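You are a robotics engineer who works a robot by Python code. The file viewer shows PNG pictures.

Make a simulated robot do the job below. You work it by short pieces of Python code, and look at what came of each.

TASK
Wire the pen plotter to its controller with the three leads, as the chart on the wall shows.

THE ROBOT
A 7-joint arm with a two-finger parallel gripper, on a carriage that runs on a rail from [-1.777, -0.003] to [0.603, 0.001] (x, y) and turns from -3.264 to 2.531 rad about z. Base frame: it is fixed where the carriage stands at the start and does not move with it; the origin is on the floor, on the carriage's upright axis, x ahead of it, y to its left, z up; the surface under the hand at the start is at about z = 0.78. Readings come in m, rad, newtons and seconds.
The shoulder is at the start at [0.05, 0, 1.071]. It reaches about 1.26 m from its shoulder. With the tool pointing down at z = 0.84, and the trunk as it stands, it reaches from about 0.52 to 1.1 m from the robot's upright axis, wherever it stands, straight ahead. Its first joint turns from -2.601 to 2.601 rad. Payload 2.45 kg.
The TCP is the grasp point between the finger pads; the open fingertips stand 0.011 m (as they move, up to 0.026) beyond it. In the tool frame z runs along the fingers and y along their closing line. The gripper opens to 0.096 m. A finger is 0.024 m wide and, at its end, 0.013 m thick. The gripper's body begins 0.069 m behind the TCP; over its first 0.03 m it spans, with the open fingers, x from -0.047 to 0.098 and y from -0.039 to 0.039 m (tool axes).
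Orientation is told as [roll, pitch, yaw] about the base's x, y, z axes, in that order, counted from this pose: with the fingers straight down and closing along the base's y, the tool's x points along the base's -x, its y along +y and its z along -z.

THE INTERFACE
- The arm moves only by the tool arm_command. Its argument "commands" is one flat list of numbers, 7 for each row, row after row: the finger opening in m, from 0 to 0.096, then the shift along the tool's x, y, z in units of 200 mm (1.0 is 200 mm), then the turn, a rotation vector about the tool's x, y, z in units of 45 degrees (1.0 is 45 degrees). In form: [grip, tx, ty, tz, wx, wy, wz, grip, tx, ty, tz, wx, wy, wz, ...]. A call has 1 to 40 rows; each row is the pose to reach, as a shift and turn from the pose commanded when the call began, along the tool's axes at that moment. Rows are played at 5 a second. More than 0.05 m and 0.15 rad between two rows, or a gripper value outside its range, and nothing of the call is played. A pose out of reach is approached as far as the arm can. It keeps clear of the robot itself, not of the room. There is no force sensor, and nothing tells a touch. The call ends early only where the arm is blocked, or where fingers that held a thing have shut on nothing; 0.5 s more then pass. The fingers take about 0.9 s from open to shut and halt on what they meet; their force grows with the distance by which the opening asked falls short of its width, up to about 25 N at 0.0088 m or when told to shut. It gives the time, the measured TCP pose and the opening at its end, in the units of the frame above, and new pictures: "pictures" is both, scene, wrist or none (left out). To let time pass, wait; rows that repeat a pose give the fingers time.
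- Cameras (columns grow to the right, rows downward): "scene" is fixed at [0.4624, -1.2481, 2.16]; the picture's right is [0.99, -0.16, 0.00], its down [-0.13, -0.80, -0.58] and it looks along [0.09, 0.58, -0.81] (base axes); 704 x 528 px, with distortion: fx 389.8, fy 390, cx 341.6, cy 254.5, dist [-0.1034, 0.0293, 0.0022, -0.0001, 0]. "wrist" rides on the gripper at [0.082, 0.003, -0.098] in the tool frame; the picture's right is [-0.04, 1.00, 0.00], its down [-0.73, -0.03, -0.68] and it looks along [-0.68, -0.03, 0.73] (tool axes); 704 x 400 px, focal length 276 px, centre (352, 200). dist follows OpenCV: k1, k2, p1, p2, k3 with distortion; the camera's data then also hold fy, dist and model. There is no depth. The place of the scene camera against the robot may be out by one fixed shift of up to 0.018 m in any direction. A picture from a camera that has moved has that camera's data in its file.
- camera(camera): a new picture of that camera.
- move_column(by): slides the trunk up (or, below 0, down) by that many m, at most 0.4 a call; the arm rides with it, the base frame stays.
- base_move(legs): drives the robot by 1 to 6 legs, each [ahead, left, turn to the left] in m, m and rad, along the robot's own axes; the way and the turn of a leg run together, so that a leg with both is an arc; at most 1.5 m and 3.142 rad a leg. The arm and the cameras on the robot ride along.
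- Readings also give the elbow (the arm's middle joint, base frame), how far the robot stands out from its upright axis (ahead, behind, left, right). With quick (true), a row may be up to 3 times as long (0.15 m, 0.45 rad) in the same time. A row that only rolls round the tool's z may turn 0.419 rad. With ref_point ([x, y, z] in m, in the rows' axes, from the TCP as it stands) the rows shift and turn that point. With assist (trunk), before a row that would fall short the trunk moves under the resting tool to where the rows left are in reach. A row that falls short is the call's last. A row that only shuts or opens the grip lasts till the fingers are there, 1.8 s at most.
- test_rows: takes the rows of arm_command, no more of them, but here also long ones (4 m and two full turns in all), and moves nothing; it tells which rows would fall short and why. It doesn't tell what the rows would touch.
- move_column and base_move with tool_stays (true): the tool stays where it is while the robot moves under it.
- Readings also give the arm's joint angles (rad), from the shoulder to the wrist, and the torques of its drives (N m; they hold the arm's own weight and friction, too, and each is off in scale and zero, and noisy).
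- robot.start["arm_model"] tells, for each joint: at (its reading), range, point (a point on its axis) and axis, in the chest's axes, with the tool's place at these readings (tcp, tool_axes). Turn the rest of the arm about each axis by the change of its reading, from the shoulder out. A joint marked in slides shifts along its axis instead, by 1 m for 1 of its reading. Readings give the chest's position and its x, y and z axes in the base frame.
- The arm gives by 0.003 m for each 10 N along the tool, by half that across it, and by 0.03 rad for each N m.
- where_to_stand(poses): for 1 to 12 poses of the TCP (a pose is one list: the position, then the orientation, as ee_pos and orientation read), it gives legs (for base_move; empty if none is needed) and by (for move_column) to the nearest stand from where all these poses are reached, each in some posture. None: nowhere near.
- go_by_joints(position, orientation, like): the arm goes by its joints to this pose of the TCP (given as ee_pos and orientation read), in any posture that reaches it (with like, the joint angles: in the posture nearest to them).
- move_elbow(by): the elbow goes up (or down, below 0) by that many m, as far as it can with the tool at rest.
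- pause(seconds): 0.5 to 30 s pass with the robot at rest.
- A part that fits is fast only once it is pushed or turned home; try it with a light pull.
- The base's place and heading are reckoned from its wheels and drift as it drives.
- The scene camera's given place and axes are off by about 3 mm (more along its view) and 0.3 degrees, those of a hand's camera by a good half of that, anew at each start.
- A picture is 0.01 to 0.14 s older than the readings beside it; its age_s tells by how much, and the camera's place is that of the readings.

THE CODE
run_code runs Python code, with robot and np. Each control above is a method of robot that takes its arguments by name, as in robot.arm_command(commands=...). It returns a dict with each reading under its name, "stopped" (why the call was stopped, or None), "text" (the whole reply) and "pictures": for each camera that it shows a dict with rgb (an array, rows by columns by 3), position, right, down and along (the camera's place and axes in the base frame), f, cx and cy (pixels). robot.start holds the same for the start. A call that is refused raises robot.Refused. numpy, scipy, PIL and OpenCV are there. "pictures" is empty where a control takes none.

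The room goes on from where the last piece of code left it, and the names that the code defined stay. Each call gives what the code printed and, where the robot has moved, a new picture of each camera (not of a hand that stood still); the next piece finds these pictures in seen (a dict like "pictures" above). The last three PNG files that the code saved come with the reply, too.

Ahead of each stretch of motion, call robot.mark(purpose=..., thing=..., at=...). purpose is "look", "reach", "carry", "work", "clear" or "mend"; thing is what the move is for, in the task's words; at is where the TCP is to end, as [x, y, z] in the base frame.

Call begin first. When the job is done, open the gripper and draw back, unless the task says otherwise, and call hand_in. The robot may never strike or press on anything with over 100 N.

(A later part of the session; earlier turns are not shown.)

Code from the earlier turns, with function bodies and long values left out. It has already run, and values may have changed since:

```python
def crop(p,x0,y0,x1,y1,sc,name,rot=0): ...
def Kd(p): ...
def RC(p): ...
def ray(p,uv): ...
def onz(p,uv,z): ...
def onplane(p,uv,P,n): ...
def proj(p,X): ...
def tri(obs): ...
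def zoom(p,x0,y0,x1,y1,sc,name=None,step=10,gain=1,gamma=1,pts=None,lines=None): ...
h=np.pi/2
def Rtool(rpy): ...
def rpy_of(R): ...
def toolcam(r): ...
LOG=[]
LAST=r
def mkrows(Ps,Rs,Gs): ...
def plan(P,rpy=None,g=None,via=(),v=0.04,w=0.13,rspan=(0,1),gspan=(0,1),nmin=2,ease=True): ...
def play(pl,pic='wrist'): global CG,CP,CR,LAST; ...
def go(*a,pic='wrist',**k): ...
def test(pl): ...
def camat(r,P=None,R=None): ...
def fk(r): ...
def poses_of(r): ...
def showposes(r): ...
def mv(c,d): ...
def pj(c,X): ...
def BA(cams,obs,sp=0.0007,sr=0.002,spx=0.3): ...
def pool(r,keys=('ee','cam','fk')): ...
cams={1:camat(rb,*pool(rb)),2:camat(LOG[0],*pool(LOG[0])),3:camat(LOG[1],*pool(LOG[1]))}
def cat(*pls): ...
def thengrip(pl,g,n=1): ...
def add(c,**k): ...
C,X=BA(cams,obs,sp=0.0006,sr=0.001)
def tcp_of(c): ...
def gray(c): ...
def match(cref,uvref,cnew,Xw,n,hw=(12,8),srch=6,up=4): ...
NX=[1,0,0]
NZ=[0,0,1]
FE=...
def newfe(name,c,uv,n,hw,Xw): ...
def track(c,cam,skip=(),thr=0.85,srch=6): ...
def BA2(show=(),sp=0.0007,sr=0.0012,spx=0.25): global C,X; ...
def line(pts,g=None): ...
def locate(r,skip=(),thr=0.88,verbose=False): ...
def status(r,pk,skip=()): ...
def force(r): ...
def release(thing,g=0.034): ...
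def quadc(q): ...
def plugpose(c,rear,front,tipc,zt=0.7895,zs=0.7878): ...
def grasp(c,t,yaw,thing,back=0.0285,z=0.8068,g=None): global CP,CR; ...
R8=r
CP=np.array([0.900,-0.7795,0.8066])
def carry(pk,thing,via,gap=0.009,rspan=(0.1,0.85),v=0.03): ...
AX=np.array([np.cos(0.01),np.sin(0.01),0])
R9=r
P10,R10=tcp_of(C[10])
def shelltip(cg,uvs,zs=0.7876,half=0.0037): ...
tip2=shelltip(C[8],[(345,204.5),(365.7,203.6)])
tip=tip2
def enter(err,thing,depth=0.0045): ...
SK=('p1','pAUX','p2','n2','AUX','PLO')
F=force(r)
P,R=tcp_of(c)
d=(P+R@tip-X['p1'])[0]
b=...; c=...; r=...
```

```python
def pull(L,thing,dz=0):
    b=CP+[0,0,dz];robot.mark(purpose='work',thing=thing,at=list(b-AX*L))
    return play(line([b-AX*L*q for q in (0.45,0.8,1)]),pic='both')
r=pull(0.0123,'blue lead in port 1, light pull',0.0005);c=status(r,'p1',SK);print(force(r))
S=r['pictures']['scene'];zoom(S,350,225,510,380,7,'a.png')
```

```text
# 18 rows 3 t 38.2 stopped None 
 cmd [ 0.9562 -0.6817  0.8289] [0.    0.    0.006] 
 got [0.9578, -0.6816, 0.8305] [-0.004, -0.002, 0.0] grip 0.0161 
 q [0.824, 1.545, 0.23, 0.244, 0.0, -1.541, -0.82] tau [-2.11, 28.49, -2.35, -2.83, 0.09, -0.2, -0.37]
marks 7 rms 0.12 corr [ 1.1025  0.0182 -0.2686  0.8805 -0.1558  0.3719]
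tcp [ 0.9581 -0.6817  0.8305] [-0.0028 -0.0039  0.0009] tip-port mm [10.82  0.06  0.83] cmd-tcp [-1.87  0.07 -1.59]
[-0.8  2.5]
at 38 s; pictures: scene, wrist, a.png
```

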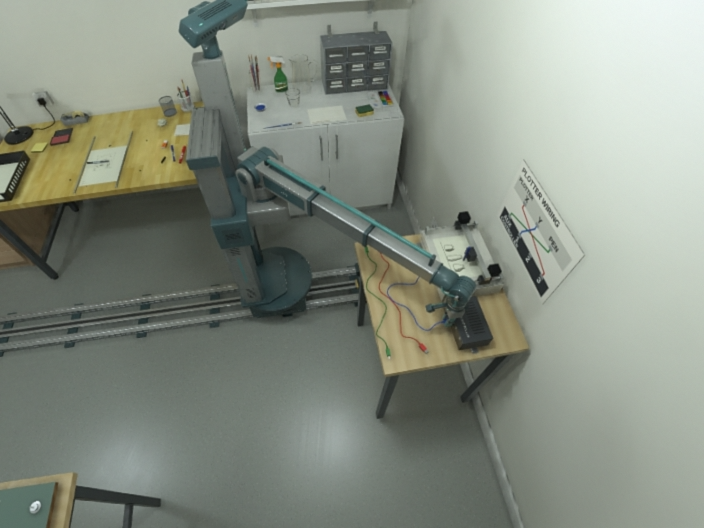

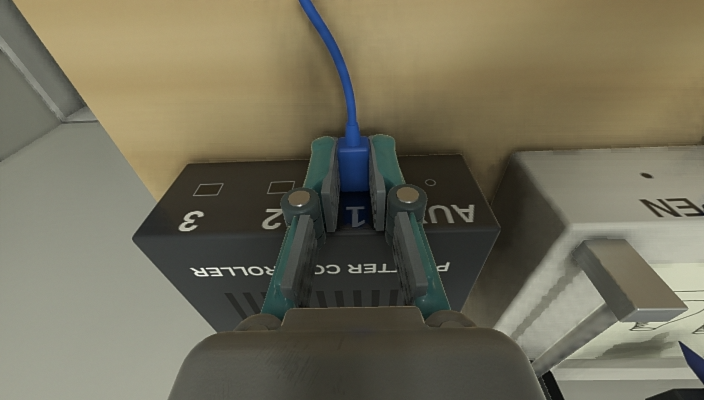

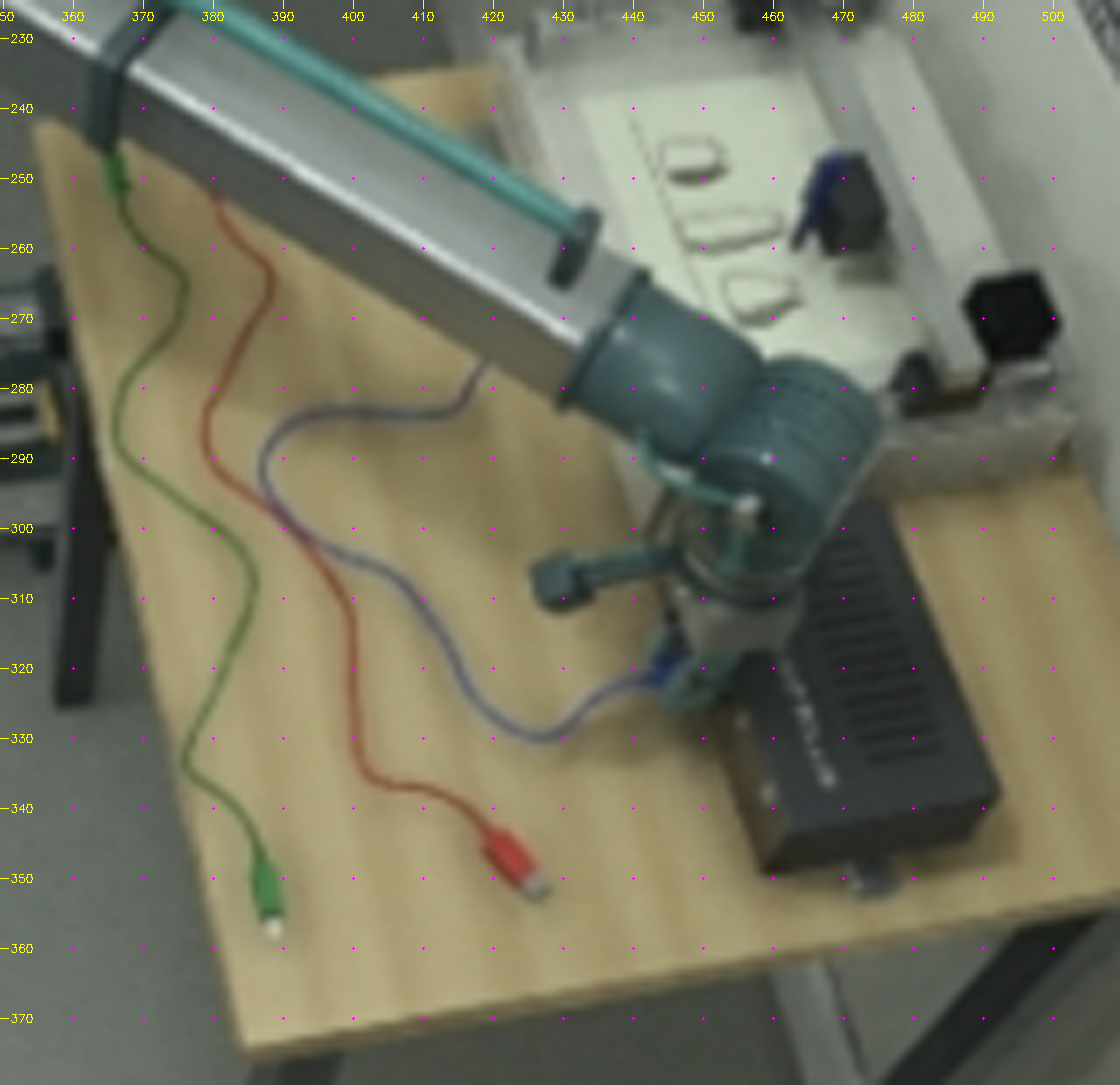

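```python
r=play(line([CP-AX*0.0012]));c=status(r,'p1',SK);print(force(r));R11=r
P,R=tcp_of(c);d=(P+R@tip-X['p1'])[0]
t,yw=plugpose(C[7],[(243.5,94),(224.5,105)],[(275.8,132.5),(256,143.3)],[(285,148.4),(271,155.2)])
if d>0.0104:
    CR=Rtool([0,-0.004,0.005])
    release('blue lead, controller end')
    u=np.array([np.cos(yw),np.sin(yw),0]);G=t-0.0285*u;G[2]=0.8068
    robot.mark(purpose='reach',thing='red lead, controller end',at=list(G))
    Hh=G-0.004*u+[0,0,0.031]
    r=go(Hh,[0,0,yw],0.036,via=[CP+[-0.003,0,0.04],Hh+[0.01,0.01,0.035]],rspan=(0.18,0.95),v=0.035);showposes(r);W12=r['pictures']['wrist'];R12=r;zoom(W12,310,100,400,200,10,'a.png',step=5)
```

```text
# 19 rows 1 t 38.7 stopped None 
 cmd [ 0.955  -0.6817  0.8289] [0.    0.    0.006] 
 got [0.9577, -0.6816, 0.8304] [-0.003, -0.01, 0.002] grip 0.0161 
 q [0.824, 1.545, 0.23, 0.244, 0.003, -1.536, -0.822] tau [0.63, 26.45, -5.25, -5.54, -0.48, -0.91, -0.39]
marks 7 rms 0.10 corr [ 0.5464  0.3712 -0.2015 -0.0884 -0.3226 -0.3676]
tcp [ 0.958  -0.6818  0.8302] [-0.0034 -0.0099  0.0018] tip-port mm [10.85 -0.    0.78] cmd-tcp [-2.96  0.13 -1.37]
[-5.   2.7]
rear [ 0.8413 -0.7478  0.7895] front [ 0.8527 -0.7716  0.7895] tip [ 0.8573 -0.7825  0.7878] yaw -1.1400030403412547 -1.1240428388187966 len 0.03825778699447237 0.0264018990219869 shell w 0.010939281266473923
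# 20 rows 1 t 39.4 stopped None 
 cmd [ 0.9565 -0.6817  0.8289] [-0.    -0.004  0.005] 
 got [0.9553, -0.6825, 0.8295] [-0.002, -0.003, 0.003] grip 0.0339 
 q [0.824, 1.543, 0.229, 0.244, 0.0, -1.538, -0.822] tau [-0.84, 30.85, 0.46, -0.57, -0.17, 0.11, -0.32]
# 21 rows 12 t 42.3 stopped None 
 cmd [ 0.8437 -0.753   0.8378] [ 0.    0.   -1.14] 
 got [0.8431, -0.7521, 0.8382] [0.0, -0.005, -1.14] grip 0.0339 
 q [0.965, 1.553, 0.222, 0.236, 0.0, -1.55, 0.178] tau [-0.49, 29.92, 0.05, -0.91, -0.21, 0.26, -0.24]
   cmd [ 0.8437 -0.753   0.8378] [ 0.    0.   -1.14]
   ee [ 0.8431 -0.7521  0.8382] [ 0.    -0.005 -1.14 ]
   cam [ 0.8446 -0.7533  0.8393] [ 0.001  -0.0061 -1.1399]
   fk [ 0.8439 -0.7529  0.8372] [ 0.0004 -0.0029 -1.1386]
at 42 s; pictures: scene, wrist, a.png
```

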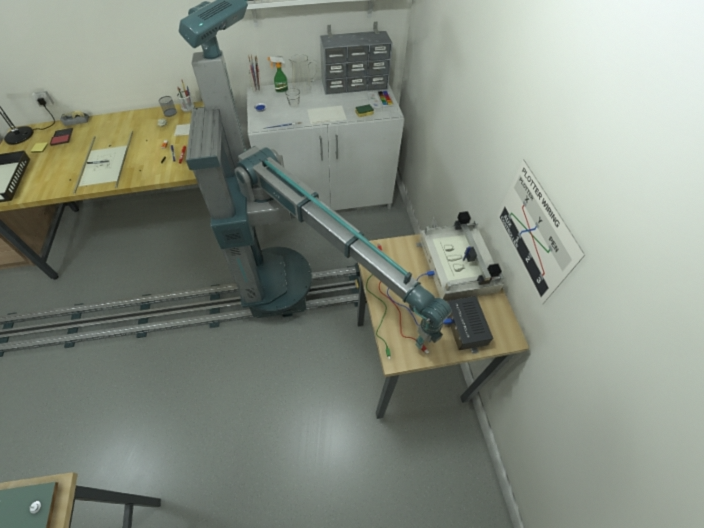

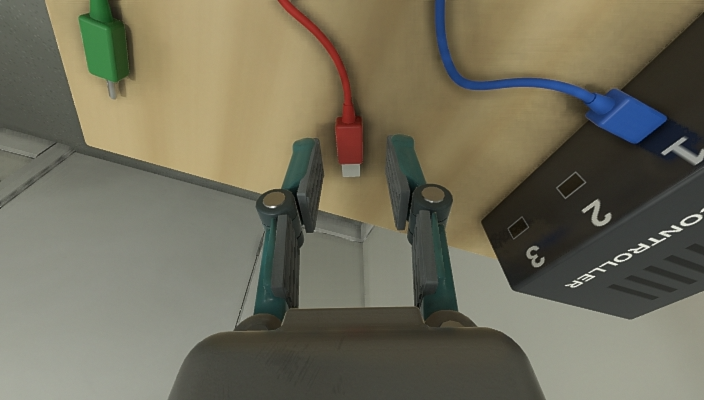

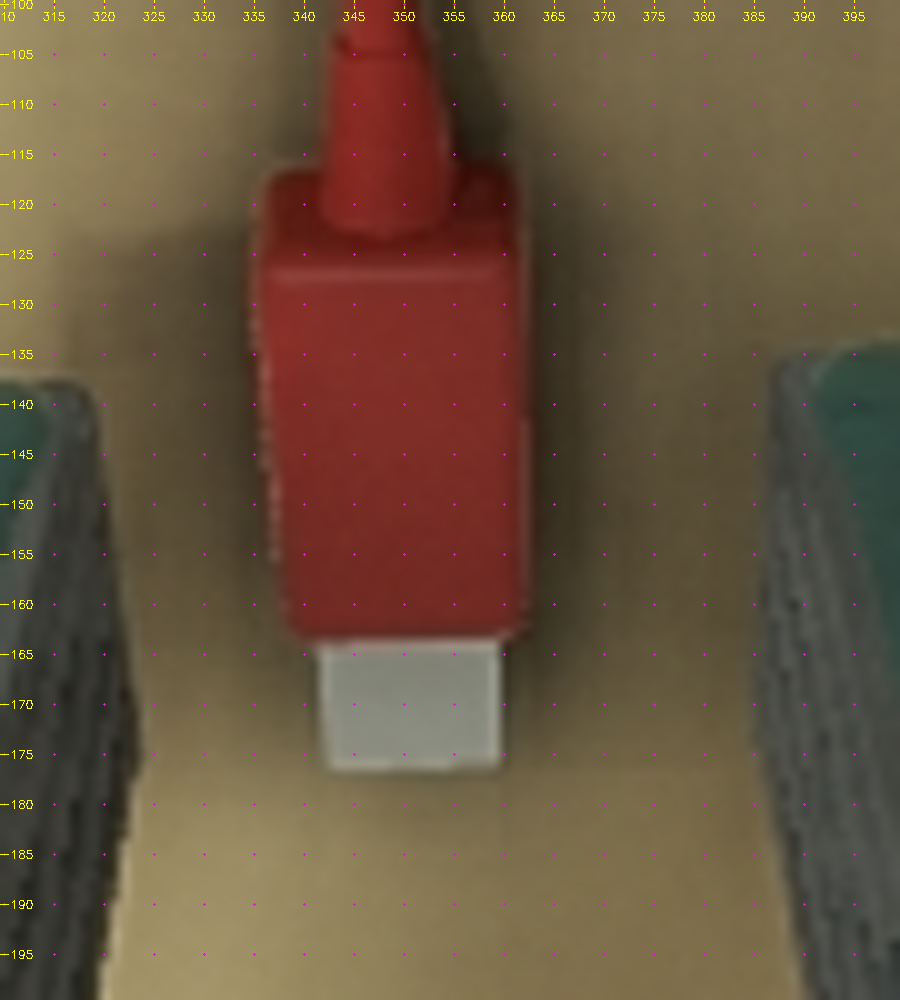

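```python
FE['p3']=(9,NX,(16,9));FE['n3']=(9,NX,(14,11));FE['tER']=(9,NZ,(12,6));FE['tLL']=(9,NZ,(10,6))
track(11,camat(R11,*pool(R11)),skip=('p1','p2','n2','AUX','PLO'),thr=0.9)
track(12,camat(R12,*pool(R12)),skip=('p1',),thr=0.8);BA2((11,12))
t,yw=plugpose(C[12],[(335.3,126.5),(361.8,125.8)],[(338.2,163.8),(362,163.2)],[(342.2,176.9),(359.7,176.4)],0.7892,0.7875)
print(tcp_of(C[12])[0])
CR=Rtool([0,-0.003,-1.14])
r=grasp(C[12],t,yw,'red lead, controller end',z=0.8066);R13=r;W13=r['pictures']['wrist']
zoom(W13,325,130,385,215,12,'a.png',step=5,gamma=0.75);zoom(W12,570,70,704,180,8,'b.png',gamma=0.75);zoom(W12,60,0,160,110,9,'c.png')
```

```text
[('pPEN', 0.99), ('EN', 0.97), ('p3', 0.93), ('n3', 0.99), ('tER', 0.98), ('tLL', 0.98), ('A', 0.99)]
[('p3', 0.93), ('p2', 0.95), ('n3', 0.99), ('tER', 0.97), ('tLL', 0.98)]
faces [0.9738 0.9736 0.0099] rms 0.14275399528232885
11 [ 0.3044 -0.0182 -0.212   0.0752 -0.2197 -0.4599] [('pPEN', [-0.1, 0.0]), ('EN', [0.0, 0.0]), ('p3', [0.1, -0.1]), ('n3', [0.0, -0.0]), ('tER', [-0.1, -0.0]), ('tLL', [-0.0, 0.1]), ('A', [0.0, -0.1])]
12 [ 0.7675  0.8845  0.5181  0.0431 -0.3457  0.4173] [('p2', [0.0, 0.0]), ('p3', [-0.1, -0.0]), ('n3', [0.1, -0.0]), ('tER', [-0.0, -0.0]), ('tLL', [0.0, 0.0])]
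{'shellA': array([ 0.893 , -0.2839,  0.7872]), 'shellB': array([ 0.9049, -0.2839,  0.7871]), 'rs2': array([ 0.775 , -0.2632,  0.7868]), 'gp': array([ 0.7274, -0.2585,  0.7834]), 'pX': array([ 0.9733, -0.4024,  0.8074]), 'pY': array([ 0.9739, -0.4626,  0.807 ]), 'pPEN': array([ 0.9743, -0.5227,  0.807 ]), 'pAUX': array([ 0.9754, -0.6404,  0.8067]), 'p1': array([ 0.9756, -0.6822,  0.8068]), 'p2': array([ 0.9762, -0.7247,  0.8064]), 'p3': array([ 0.9765, -0.767 ,  0.8064])}
rear [ 0.8403 -0.7486  0.7892] front [ 0.8511 -0.7726  0.7892] tip [ 0.8562 -0.7836  0.7875] yaw -1.1442726705576227 -1.1484226172692886 len 0.03844370979508973 0.026357437773828624 shell w 0.0118931091375015
[ 0.8447 -0.7519  0.8387]
# 22 rows 6 t 44.4 stopped None 
 cmd [ 0.8444 -0.7576  0.8066] [ 0.      0.     -1.1443] 
 got [0.8436, -0.7591, 0.8062] [-0.003, 0.004, -1.145] grip 0.016 
 q [0.969, 1.518, 0.227, 0.239, -0.002, -1.522, 0.18] tau [-1.23, 29.83, -0.91, -1.22, -0.12, 0.24, -0.35]
   cmd [ 0.8444 -0.7576  0.8066] [ 0.      0.     -1.1443]
   ee [ 0.8436 -0.7591  0.8062] [-0.003  0.004 -1.145]
   cam [ 0.8442 -0.7585  0.8086] [-0.0002  0.0018 -1.1449]
   fk [ 0.8436 -0.7597  0.8045] [-0.0028  0.0036 -1.1445]
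at 44 s; pictures: scene, wrist, a.png, b.png, c.png
```

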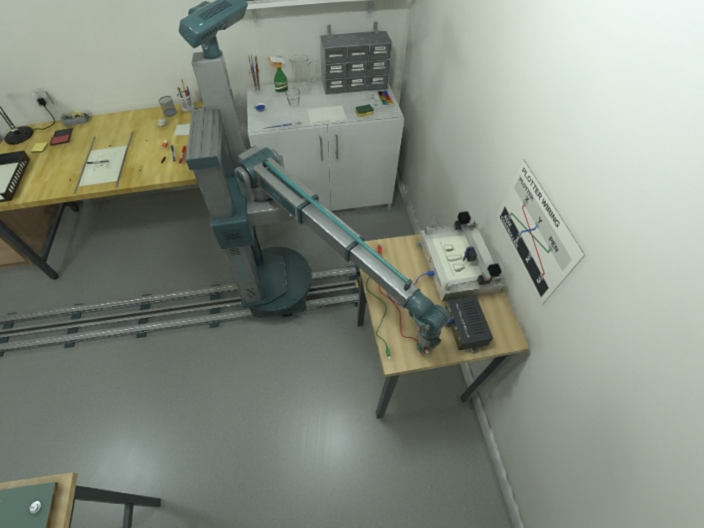

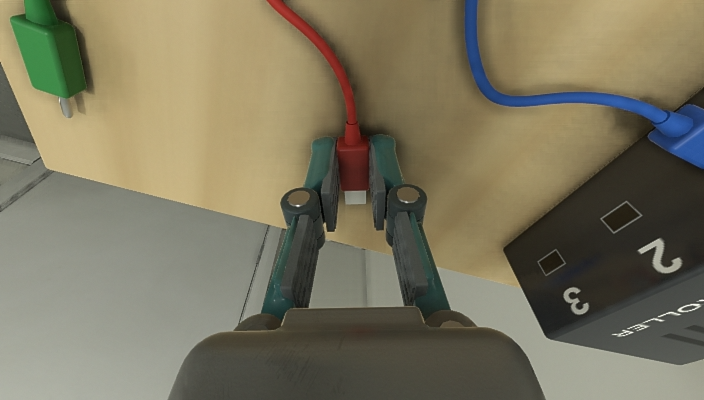

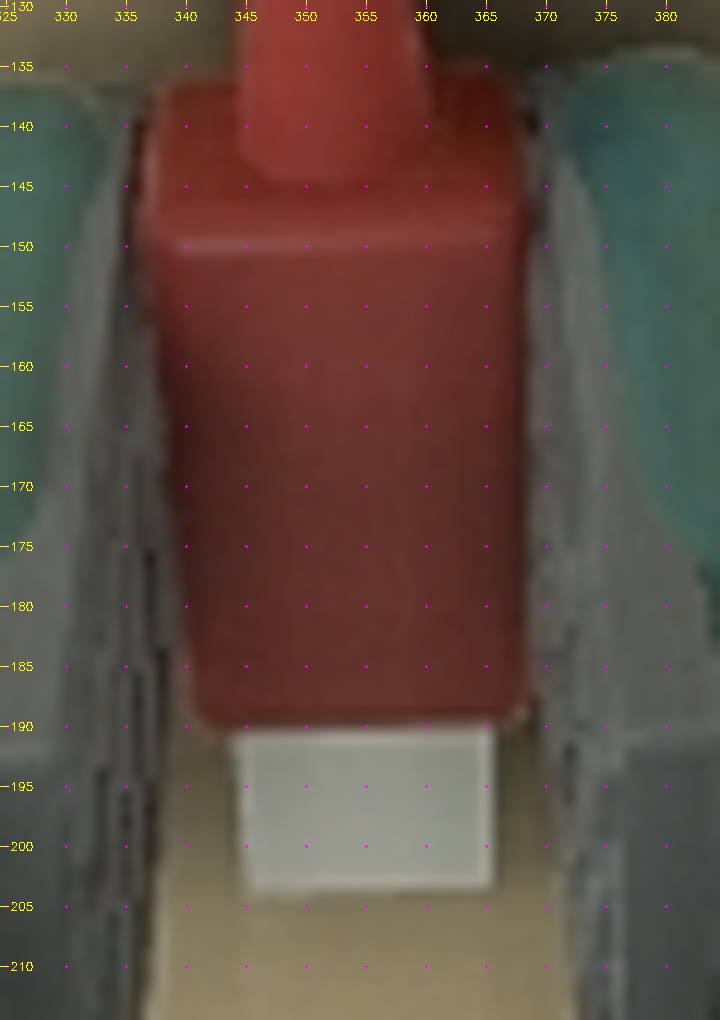

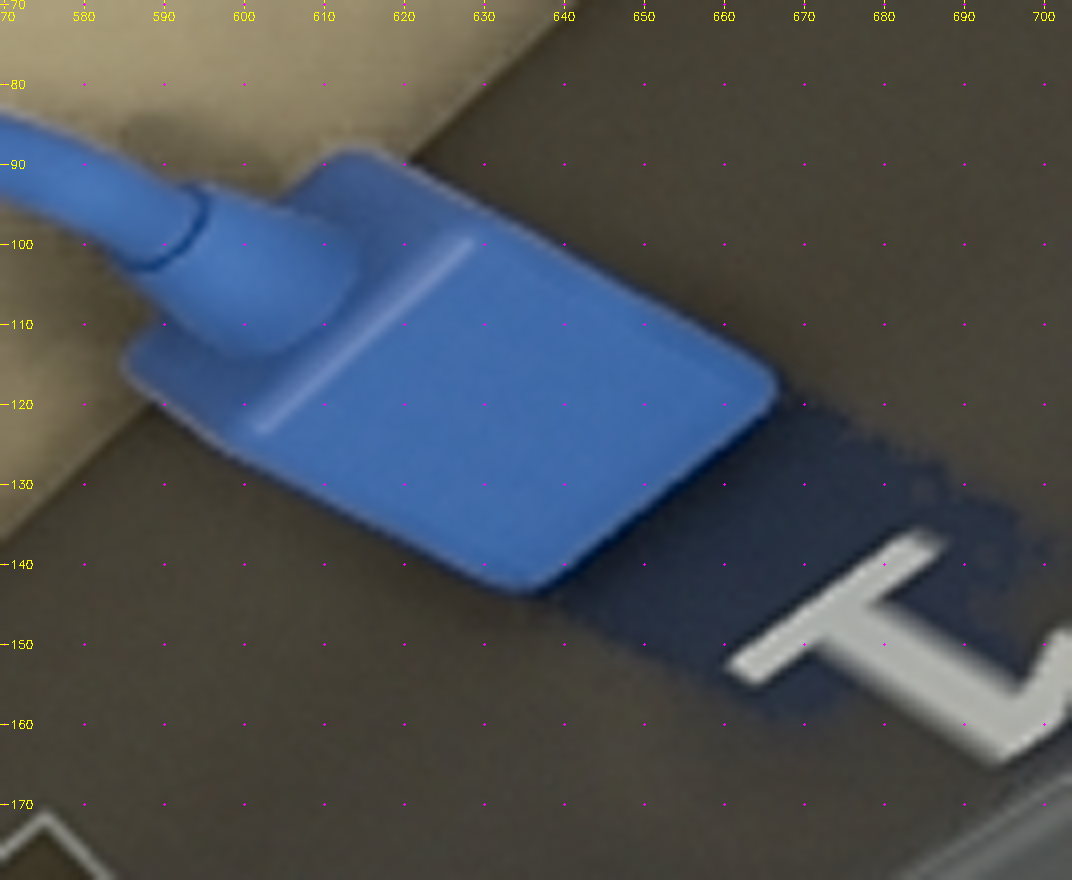

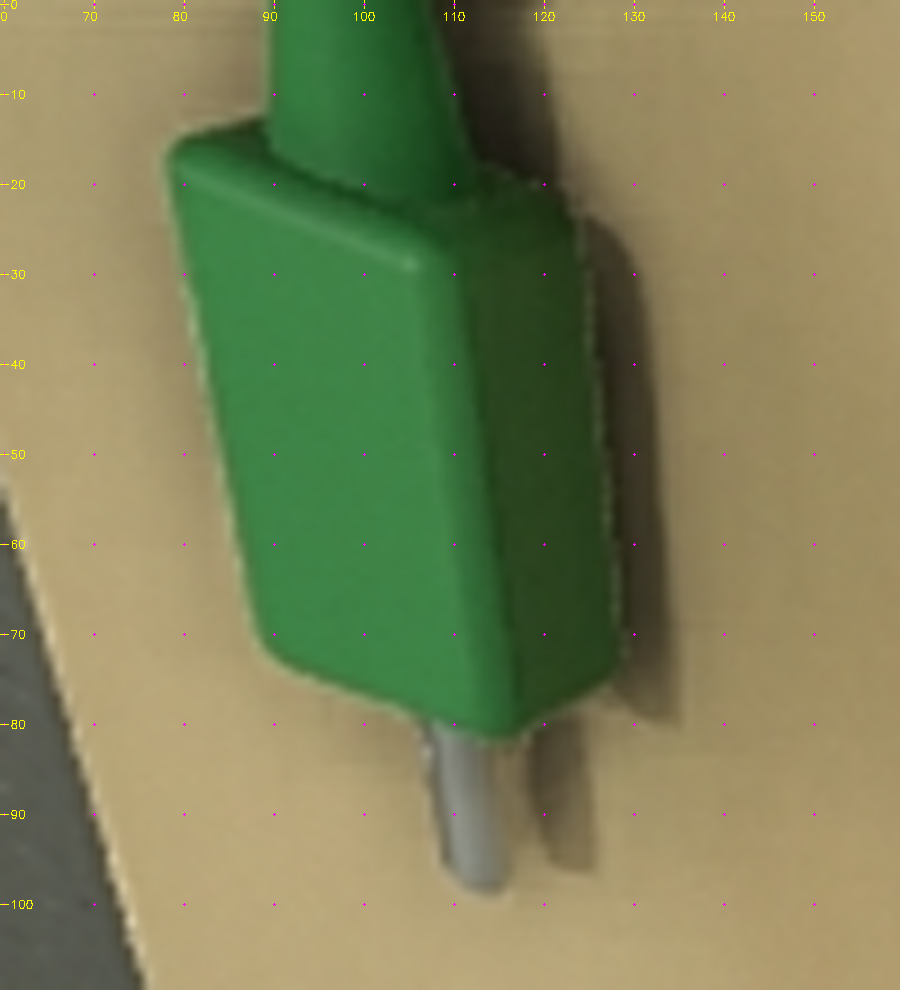

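```python
track(13,camat(R13,*pool(R13)),skip=('p1',),thr=0.85);BA2((13,))
tip=shelltip(C[13],[(345,204),(365.7,203.4)],zs=0.7872);print(tip,tcp_of(C[13])[0])
CP=tcp_of(C[13])[0]+[0,0,0.0004];CR=Rtool([-0.001,0.002,-1.1445])
YAW=0.008
r=carry('p3','red lead to controller port 3',[[0.846,-0.758,0.842],[0.905,-0.767,0.835]],rspan=(0.08,0.8));R14=r;W14=r['pictures']['wrist']
zoom(W14,325,180,385,250,14,'a.png',step=5,gamma=0.6)
```

```text
[('p3', 0.96), ('p2', 0.94), ('n3', 0.98), ('tER', 0.93), ('tLL', 0.96)]
faces [0.9739 0.9736 0.01  ] rms 0.14074920208835412
13 [ 0.4233  0.7917 -0.0679  0.1201 -0.0248  0.3722] [('p2', [-0.0, 0.1]), ('p3', [-0.0, -0.0]), ('n3', [0.1, -0.0]), ('tER', [0.0, -0.0]), ('tLL', [-0.0, 0.0])]
{'shellA': array([ 0.8929, -0.2838,  0.7871]), 'shellB': array([ 0.9049, -0.2838,  0.7869]), 'rs2': array([ 0.7749, -0.2631,  0.7867]), 'gp': array([ 0.7273, -0.2584,  0.7833]), 'pX': array([ 0.9733, -0.4024,  0.8073]), 'pY': array([ 0.9739, -0.4626,  0.8069]), 'pPEN': array([ 0.9743, -0.5228,  0.8069]), 'pAUX': array([ 0.9755, -0.6406,  0.8066]), 'p1': array([ 0.9757, -0.6825,  0.8067]), 'p2': array([ 0.9763, -0.725 ,  0.8061]), 'p3': array([ 0.9766, -0.7674,  0.8062])}
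shell w 0.01201206940646438
[-0.0281  0.      0.0228] [ 0.8443 -0.7583  0.8064]
# 23 rows 12 t 47.3 stopped None 
 cmd [ 0.9394 -0.7677  0.829 ] [0.    0.    0.008] 
 got [0.9386, -0.7684, 0.8281] [-0.002, -0.004, 0.005] grip 0.016 
 q [0.897, 1.545, 0.258, 0.271, 0.002, -1.543, -0.897] tau [-1.16, 32.0, 0.66, -0.63, -0.08, 0.32, -0.25]
   cmd [ 0.9394 -0.7677  0.829 ] [0.    0.    0.008]
   ee [ 0.9386 -0.7684  0.8281] [-0.002 -0.004  0.005]
   cam [ 0.9389 -0.7676  0.8297] [-0.0029 -0.0058  0.0029]
   fk [ 0.9385 -0.7702  0.828 ] [-0.0003 -0.0027  0.0044]
at 48 s; pictures: scene, wrist, a.png
```

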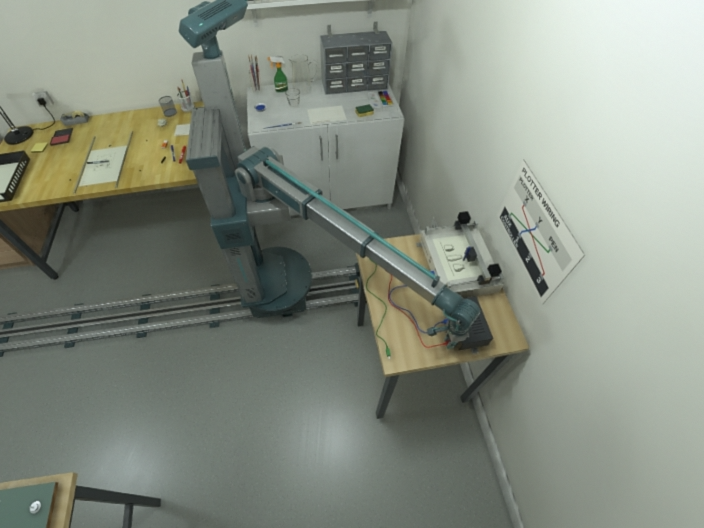

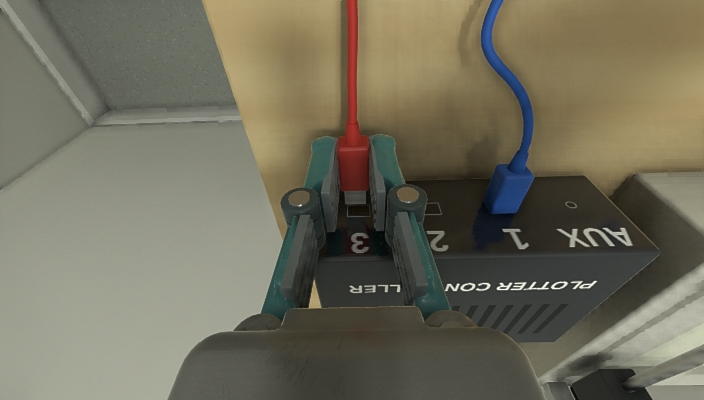

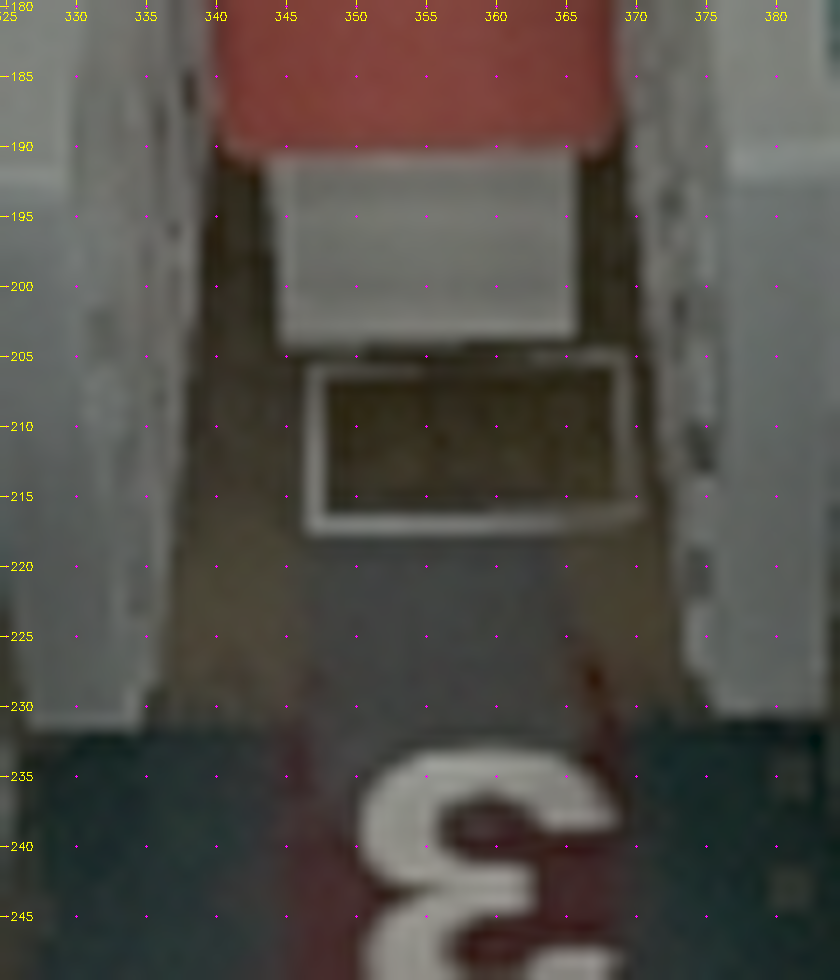

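```python
newfe('n1',9,(357.5,241),NX,(12,11),X['p1'])
track(14,camat(R14,*pool(R14)),skip=('p1','p3','p2','n2','tLL'),thr=0.85)
add(14,p3=quadc([(347,205.8),(369,205),(369.4,216.2),(347,217.1)]));BA2((14,))
P,R=tcp_of(C[14]);print(P,rpy_of(R),'tip-port',(P+R@tip-X['p3'])*1000)
Pq,Rq=tcp_of(C[11]);print('seated blue',(Pq+Rq@tip2-X['p1'])*1000)
Pq,Rq=tcp_of(C[9]);print('blue at this stage',(Pq+Rq@tip2-X['p1'])*1000)
```

```text
[('pAUX', 0.88), ('AUX', 0.97), ('PLO', 0.88), ('n3', 0.98), ('tER', 0.98), ('A', 0.98), ('n1', 0.97)]
faces [0.974  0.9737 0.0093] rms 0.13818292853506592
14 [-0.3919  0.006   0.4154  0.0478 -0.1611  0.2219] [('pAUX', [-0.1, 0.1]), ('AUX', [0.0, 0.0]), ('PLO', [0.0, -0.1]), ('p3', [-0.1, 0.2]), ('n3', [-0.0, -0.1]), ('tER', [-0.0, -0.0]), ('A', [0.1, -0.0]), ('n1', [0.0, -0.1])]
{'shellA': array([ 0.893 , -0.2838,  0.787 ]), 'shellB': array([ 0.905 , -0.2837,  0.7869]), 'rs2': array([ 0.7749, -0.263 ,  0.7866]), 'gp': array([ 0.7273, -0.2583,  0.7832]), 'pX': array([ 0.9734, -0.4023,  0.8071]), 'pY': array([ 0.974 , -0.4626,  0.8068]), 'pPEN': array([ 0.9744, -0.5229,  0.8068]), 'pAUX': array([ 0.9753, -0.6403,  0.8067]), 'p1': array([ 0.9756, -0.6825,  0.8067]), 'p2': array([ 0.9761, -0.7249,  0.8063]), 'p3': array([ 0.9764, -0.7672,  0.8064])}
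[ 0.9383 -0.7687  0.829 ] [-0.0017 -0.0043  0.0043] tip-port [-9.862  -1.4512 -0.0412]
seated blue [10.6118  0.0046  1.0591]
blue at this stage [-9.583  -0.9333  1.0118]
at 48 s; pictures: none, as the robot has not moved
```

```python
FE['pAUX']=(14,NX,(9,6));FE['AUX']=(14,NX,(24,10));FE['PLO']=(14,NZ,(20,6));FE['A']=(14,NX,(11,10))
SK=('p1','p2','n2','tLL')
r=enter(np.array([-0.0098,-0.00125,-0.0007]),'red lead into controller port 3',0.005);c=status(r,'p3',SK);print(force(r));zoom(r['pictures']['wrist'],325,170,385,230,14,'a.png',step=5,gamma=0.6)
```

```text
# 24 rows 6 t 49.2 stopped None 
 cmd [ 0.9542 -0.7663  0.8298] [0.    0.    0.008] 
 got [0.9492, -0.7656, 0.8299] [0.001, -0.002, 0.003] grip 0.016 
 q [0.885, 1.546, 0.262, 0.274, 0.0, -1.546, -0.885] tau [-4.13, 32.53, 4.26, 3.71, 0.36, 1.1, -0.31]
marks 7 rms 0.08 corr [-0.4353 -0.8529 -0.8241 -0.1463  0.2361 -0.321 ]
tcp [ 0.9499 -0.7673  0.8298] [ 0.0002 -0.0012  0.0033] tip-port mm [1.67 0.01 0.64] cmd-tcp [4.36 0.94 0.  ]
[ 5.3 -1.7]
at 49 s; pictures: scene, wrist, a.png
```

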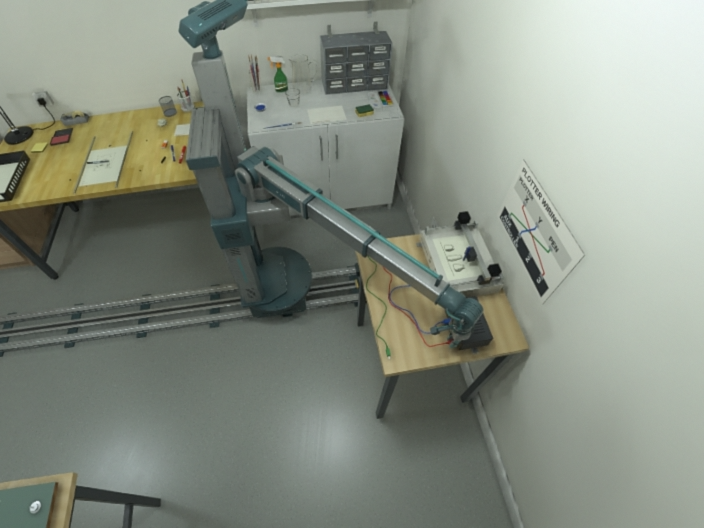

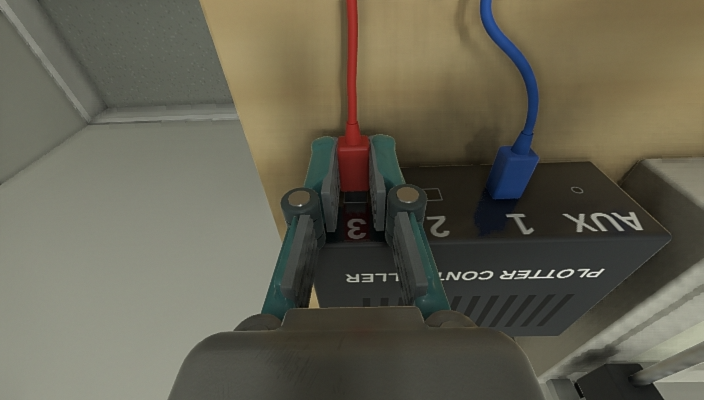

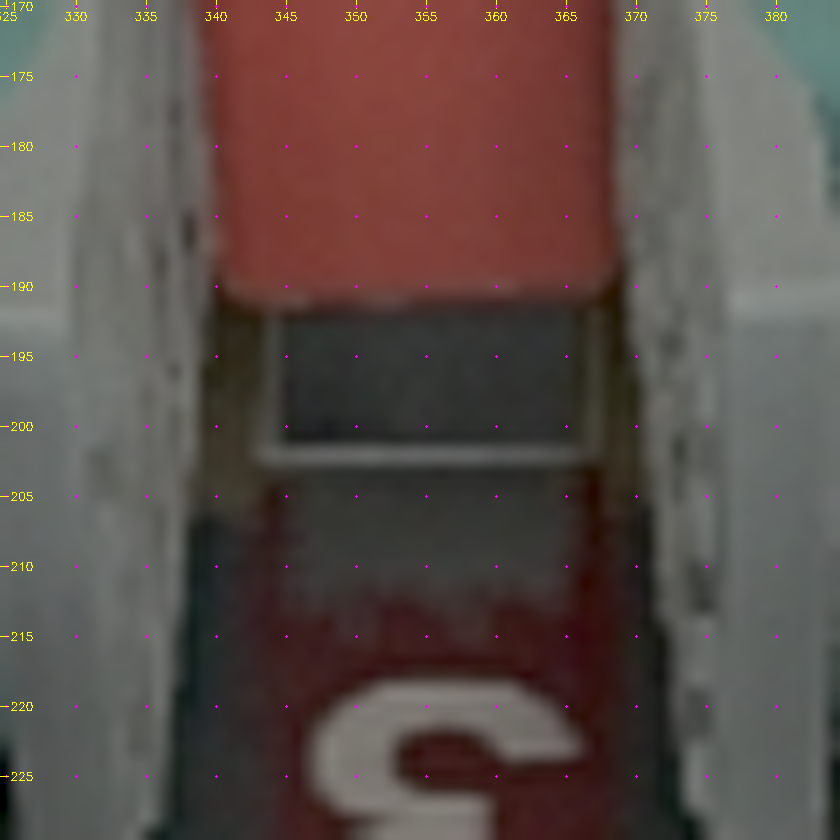

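```python
def home(L):
    b=CP.copy();return play(line([b+AX*L*q for q in (0.19,0.38,0.57,0.75,0.9,1)]))
r=home(0.0163);c=status(r,'p3',SK);print(force(r));zoom(r['pictures']['wrist'],325,170,385,230,14,'a.png',step=5,gamma=0.6)
```

```text
# 25 rows 6 t 50.6 stopped None 
 cmd [ 0.9705 -0.7662  0.8298] [0.    0.    0.008] 
 got [0.958, -0.766, 0.8299] [0.003, 0.016, 0.002] grip 0.016 
 q [0.874, 1.546, 0.265, 0.279, -0.01, -1.56, -0.874] tau [-14.03, 35.68, 16.42, 14.86, 3.0, 3.76, -0.18]
marks 7 rms 0.09 corr [ 0.3263 -1.3944 -0.1283 -0.5312 -0.2483 -0.2894]
tcp [ 0.9595 -0.7674  0.8303] [0.0036 0.0152 0.0017] tip-port mm [10.92 -0.08  0.69] cmd-tcp [11.03  1.22 -0.5 ]
[20.8 -4.8]
at 51 s; pictures: scene, wrist, a.png
```

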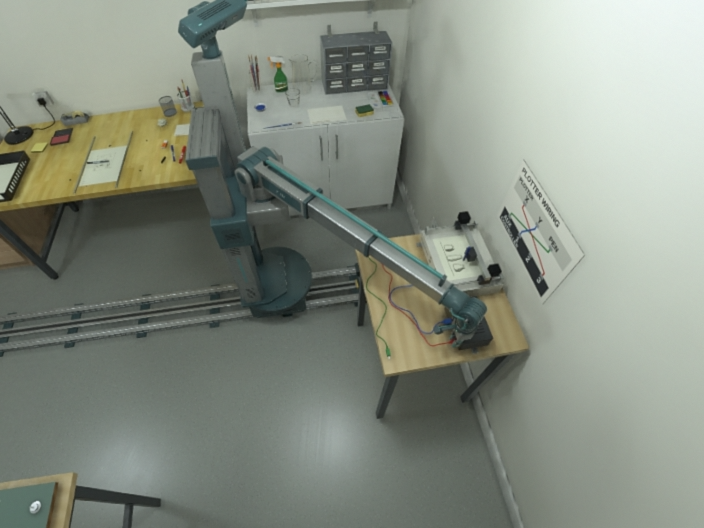

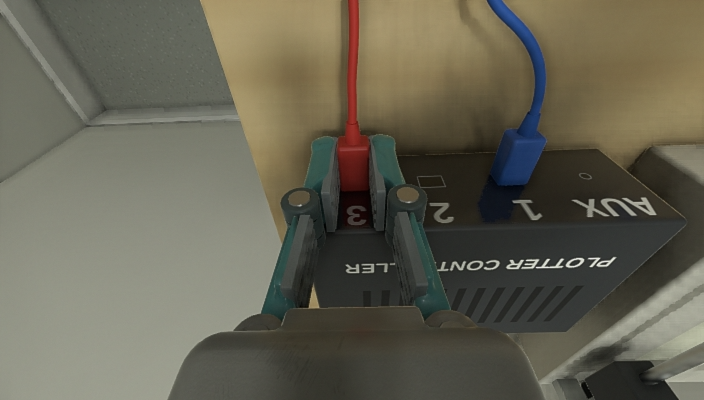

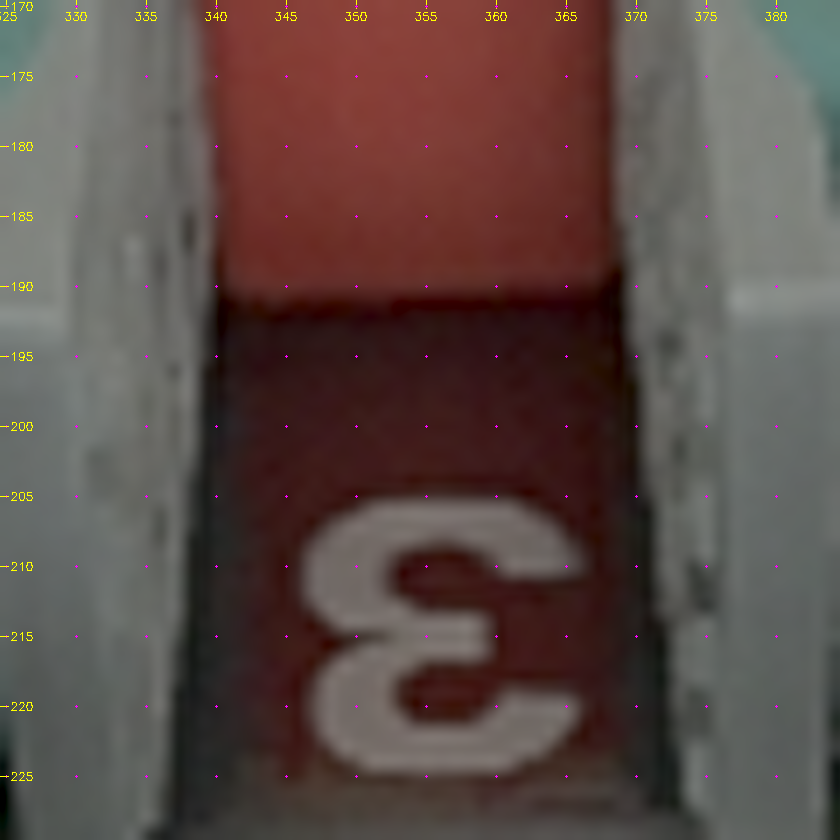

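```python
r=pull(0.0136,'red lead in port 3, light pull');c=status(r,'p3',SK);print(force(r));R15=r
S=r['pictures']['scene'];zoom(S,350,225,510,380,7,'a.png')
```

```text
# 26 rows 3 t 51.4 stopped None 
 cmd [ 0.9569 -0.7663  0.8298] [0.    0.    0.008] 
 got [0.9577, -0.7658, 0.8295] [-0.003, -0.001, 0.004] grip 0.016 
 q [0.88, 1.546, 0.264, 0.276, -0.002, -1.545, -0.878] tau [-0.99, 30.6, -2.27, -2.72, 0.21, -0.3, -0.43]
marks 7 rms 0.12 corr [ 1.1249 -1.0317  0.0193  0.8627  0.2013 -1.3332]
tcp [ 0.9592 -0.7673  0.83  ] [-0.0011  0.0002  0.0018] tip-port mm [11.   -0.1   0.85] cmd-tcp [-2.3   1.   -0.24]
[-1.5  1.7]
at 51 s; pictures: scene, wrist, a.png
```

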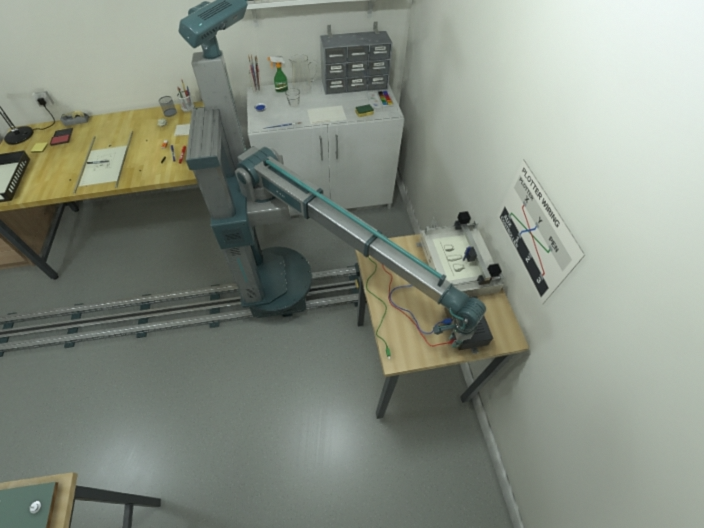

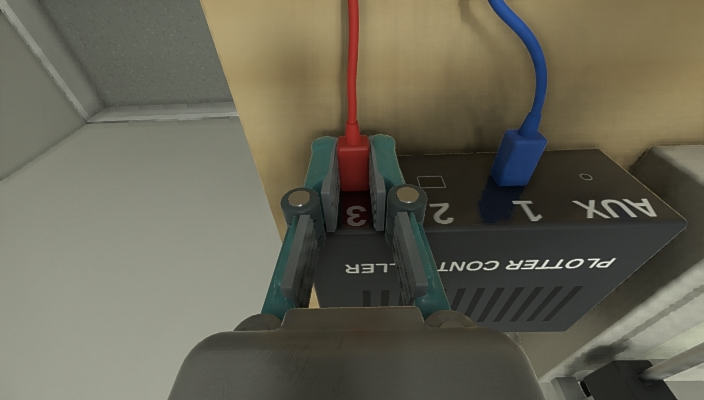

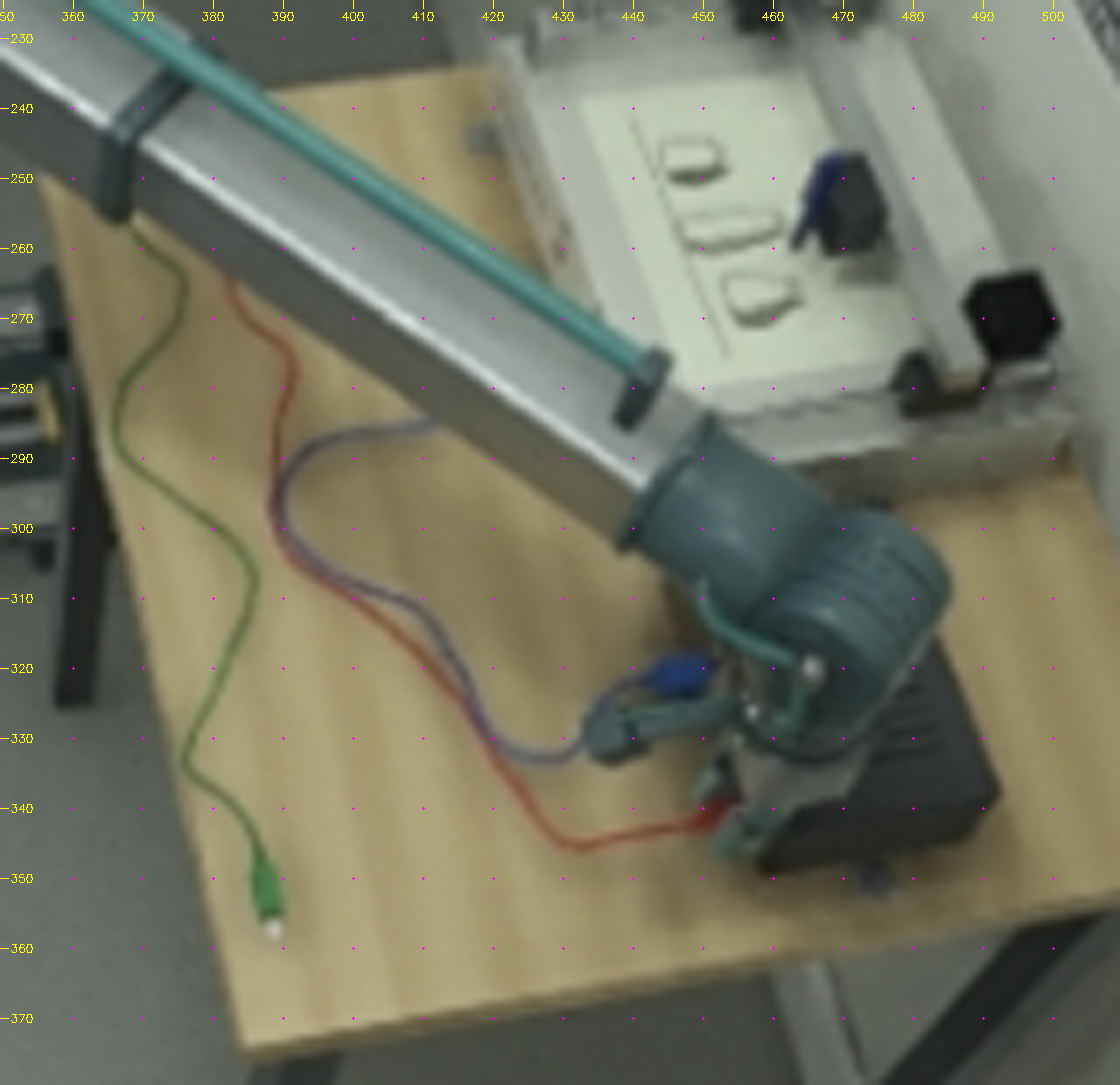

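```python
print(onz(S,(391,276),0.782)-onz(S,(388.5,264.5),0.782))
CR=Rtool([-0.001,-0.001,0.005])
release('red lead, controller end')
robot.mark(purpose='reach',thing='red lead, plotter end',at=[0.786,-0.341,0.807])
pl=plan([0.786,-0.350,0.845],[0,0,h],via=[CP+[-0.003,0,0.05],[0.87,-0.60,0.89],[0.788,-0.37,0.885]],rspan=(0.1,0.9));test(pl)
if LAST['grip_width']>0.028:
    r=play(pl);showposes(r);R16=r;W16=r['pictures']['wrist'];zoom(W16,300,90,410,200,9,'a.png',step=5)
```

```text
[-0.0029 -0.0585 -0.    ]
# 27 rows 1 t 52.3 stopped None 
 cmd [ 0.9584 -0.7663  0.8298] [-0.001 -0.001  0.005] 
 got [0.957, -0.7667, 0.8278] [-0.001, -0.002, 0.011] grip 0.0338 
 q [0.88, 1.545, 0.264, 0.276, 0.0, -1.543, -0.887] tau [-1.29, 32.84, 0.19, -0.26, -0.15, 0.14, -0.27]
every row is in reach
# 28 rows 17 t 56.3 stopped None 
 cmd [ 0.786 -0.35   0.845] [0.     0.     1.5708] 
 got [0.7838, -0.3486, 0.8462] [0.001, 0.0, 1.568] grip 0.0338 
 q [0.649, 1.555, 0.056, 0.066, 0.0, -1.555, -2.215] tau [-0.67, 18.27, -0.72, -1.04, -0.05, 0.3, -0.44]
   cmd [ 0.786 -0.35   0.845] [0.     0.     1.5708]
   ee [ 0.7838 -0.3486  0.8462] [0.001 0.    1.568]
   cam [ 0.7813 -0.348   0.8468] [-0.0014  0.001   1.5683]
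   fk [ 0.7824 -0.3494  0.844 ] [0.0001 0.     1.5704]
at 56 s; pictures: scene, wrist, a.png
```

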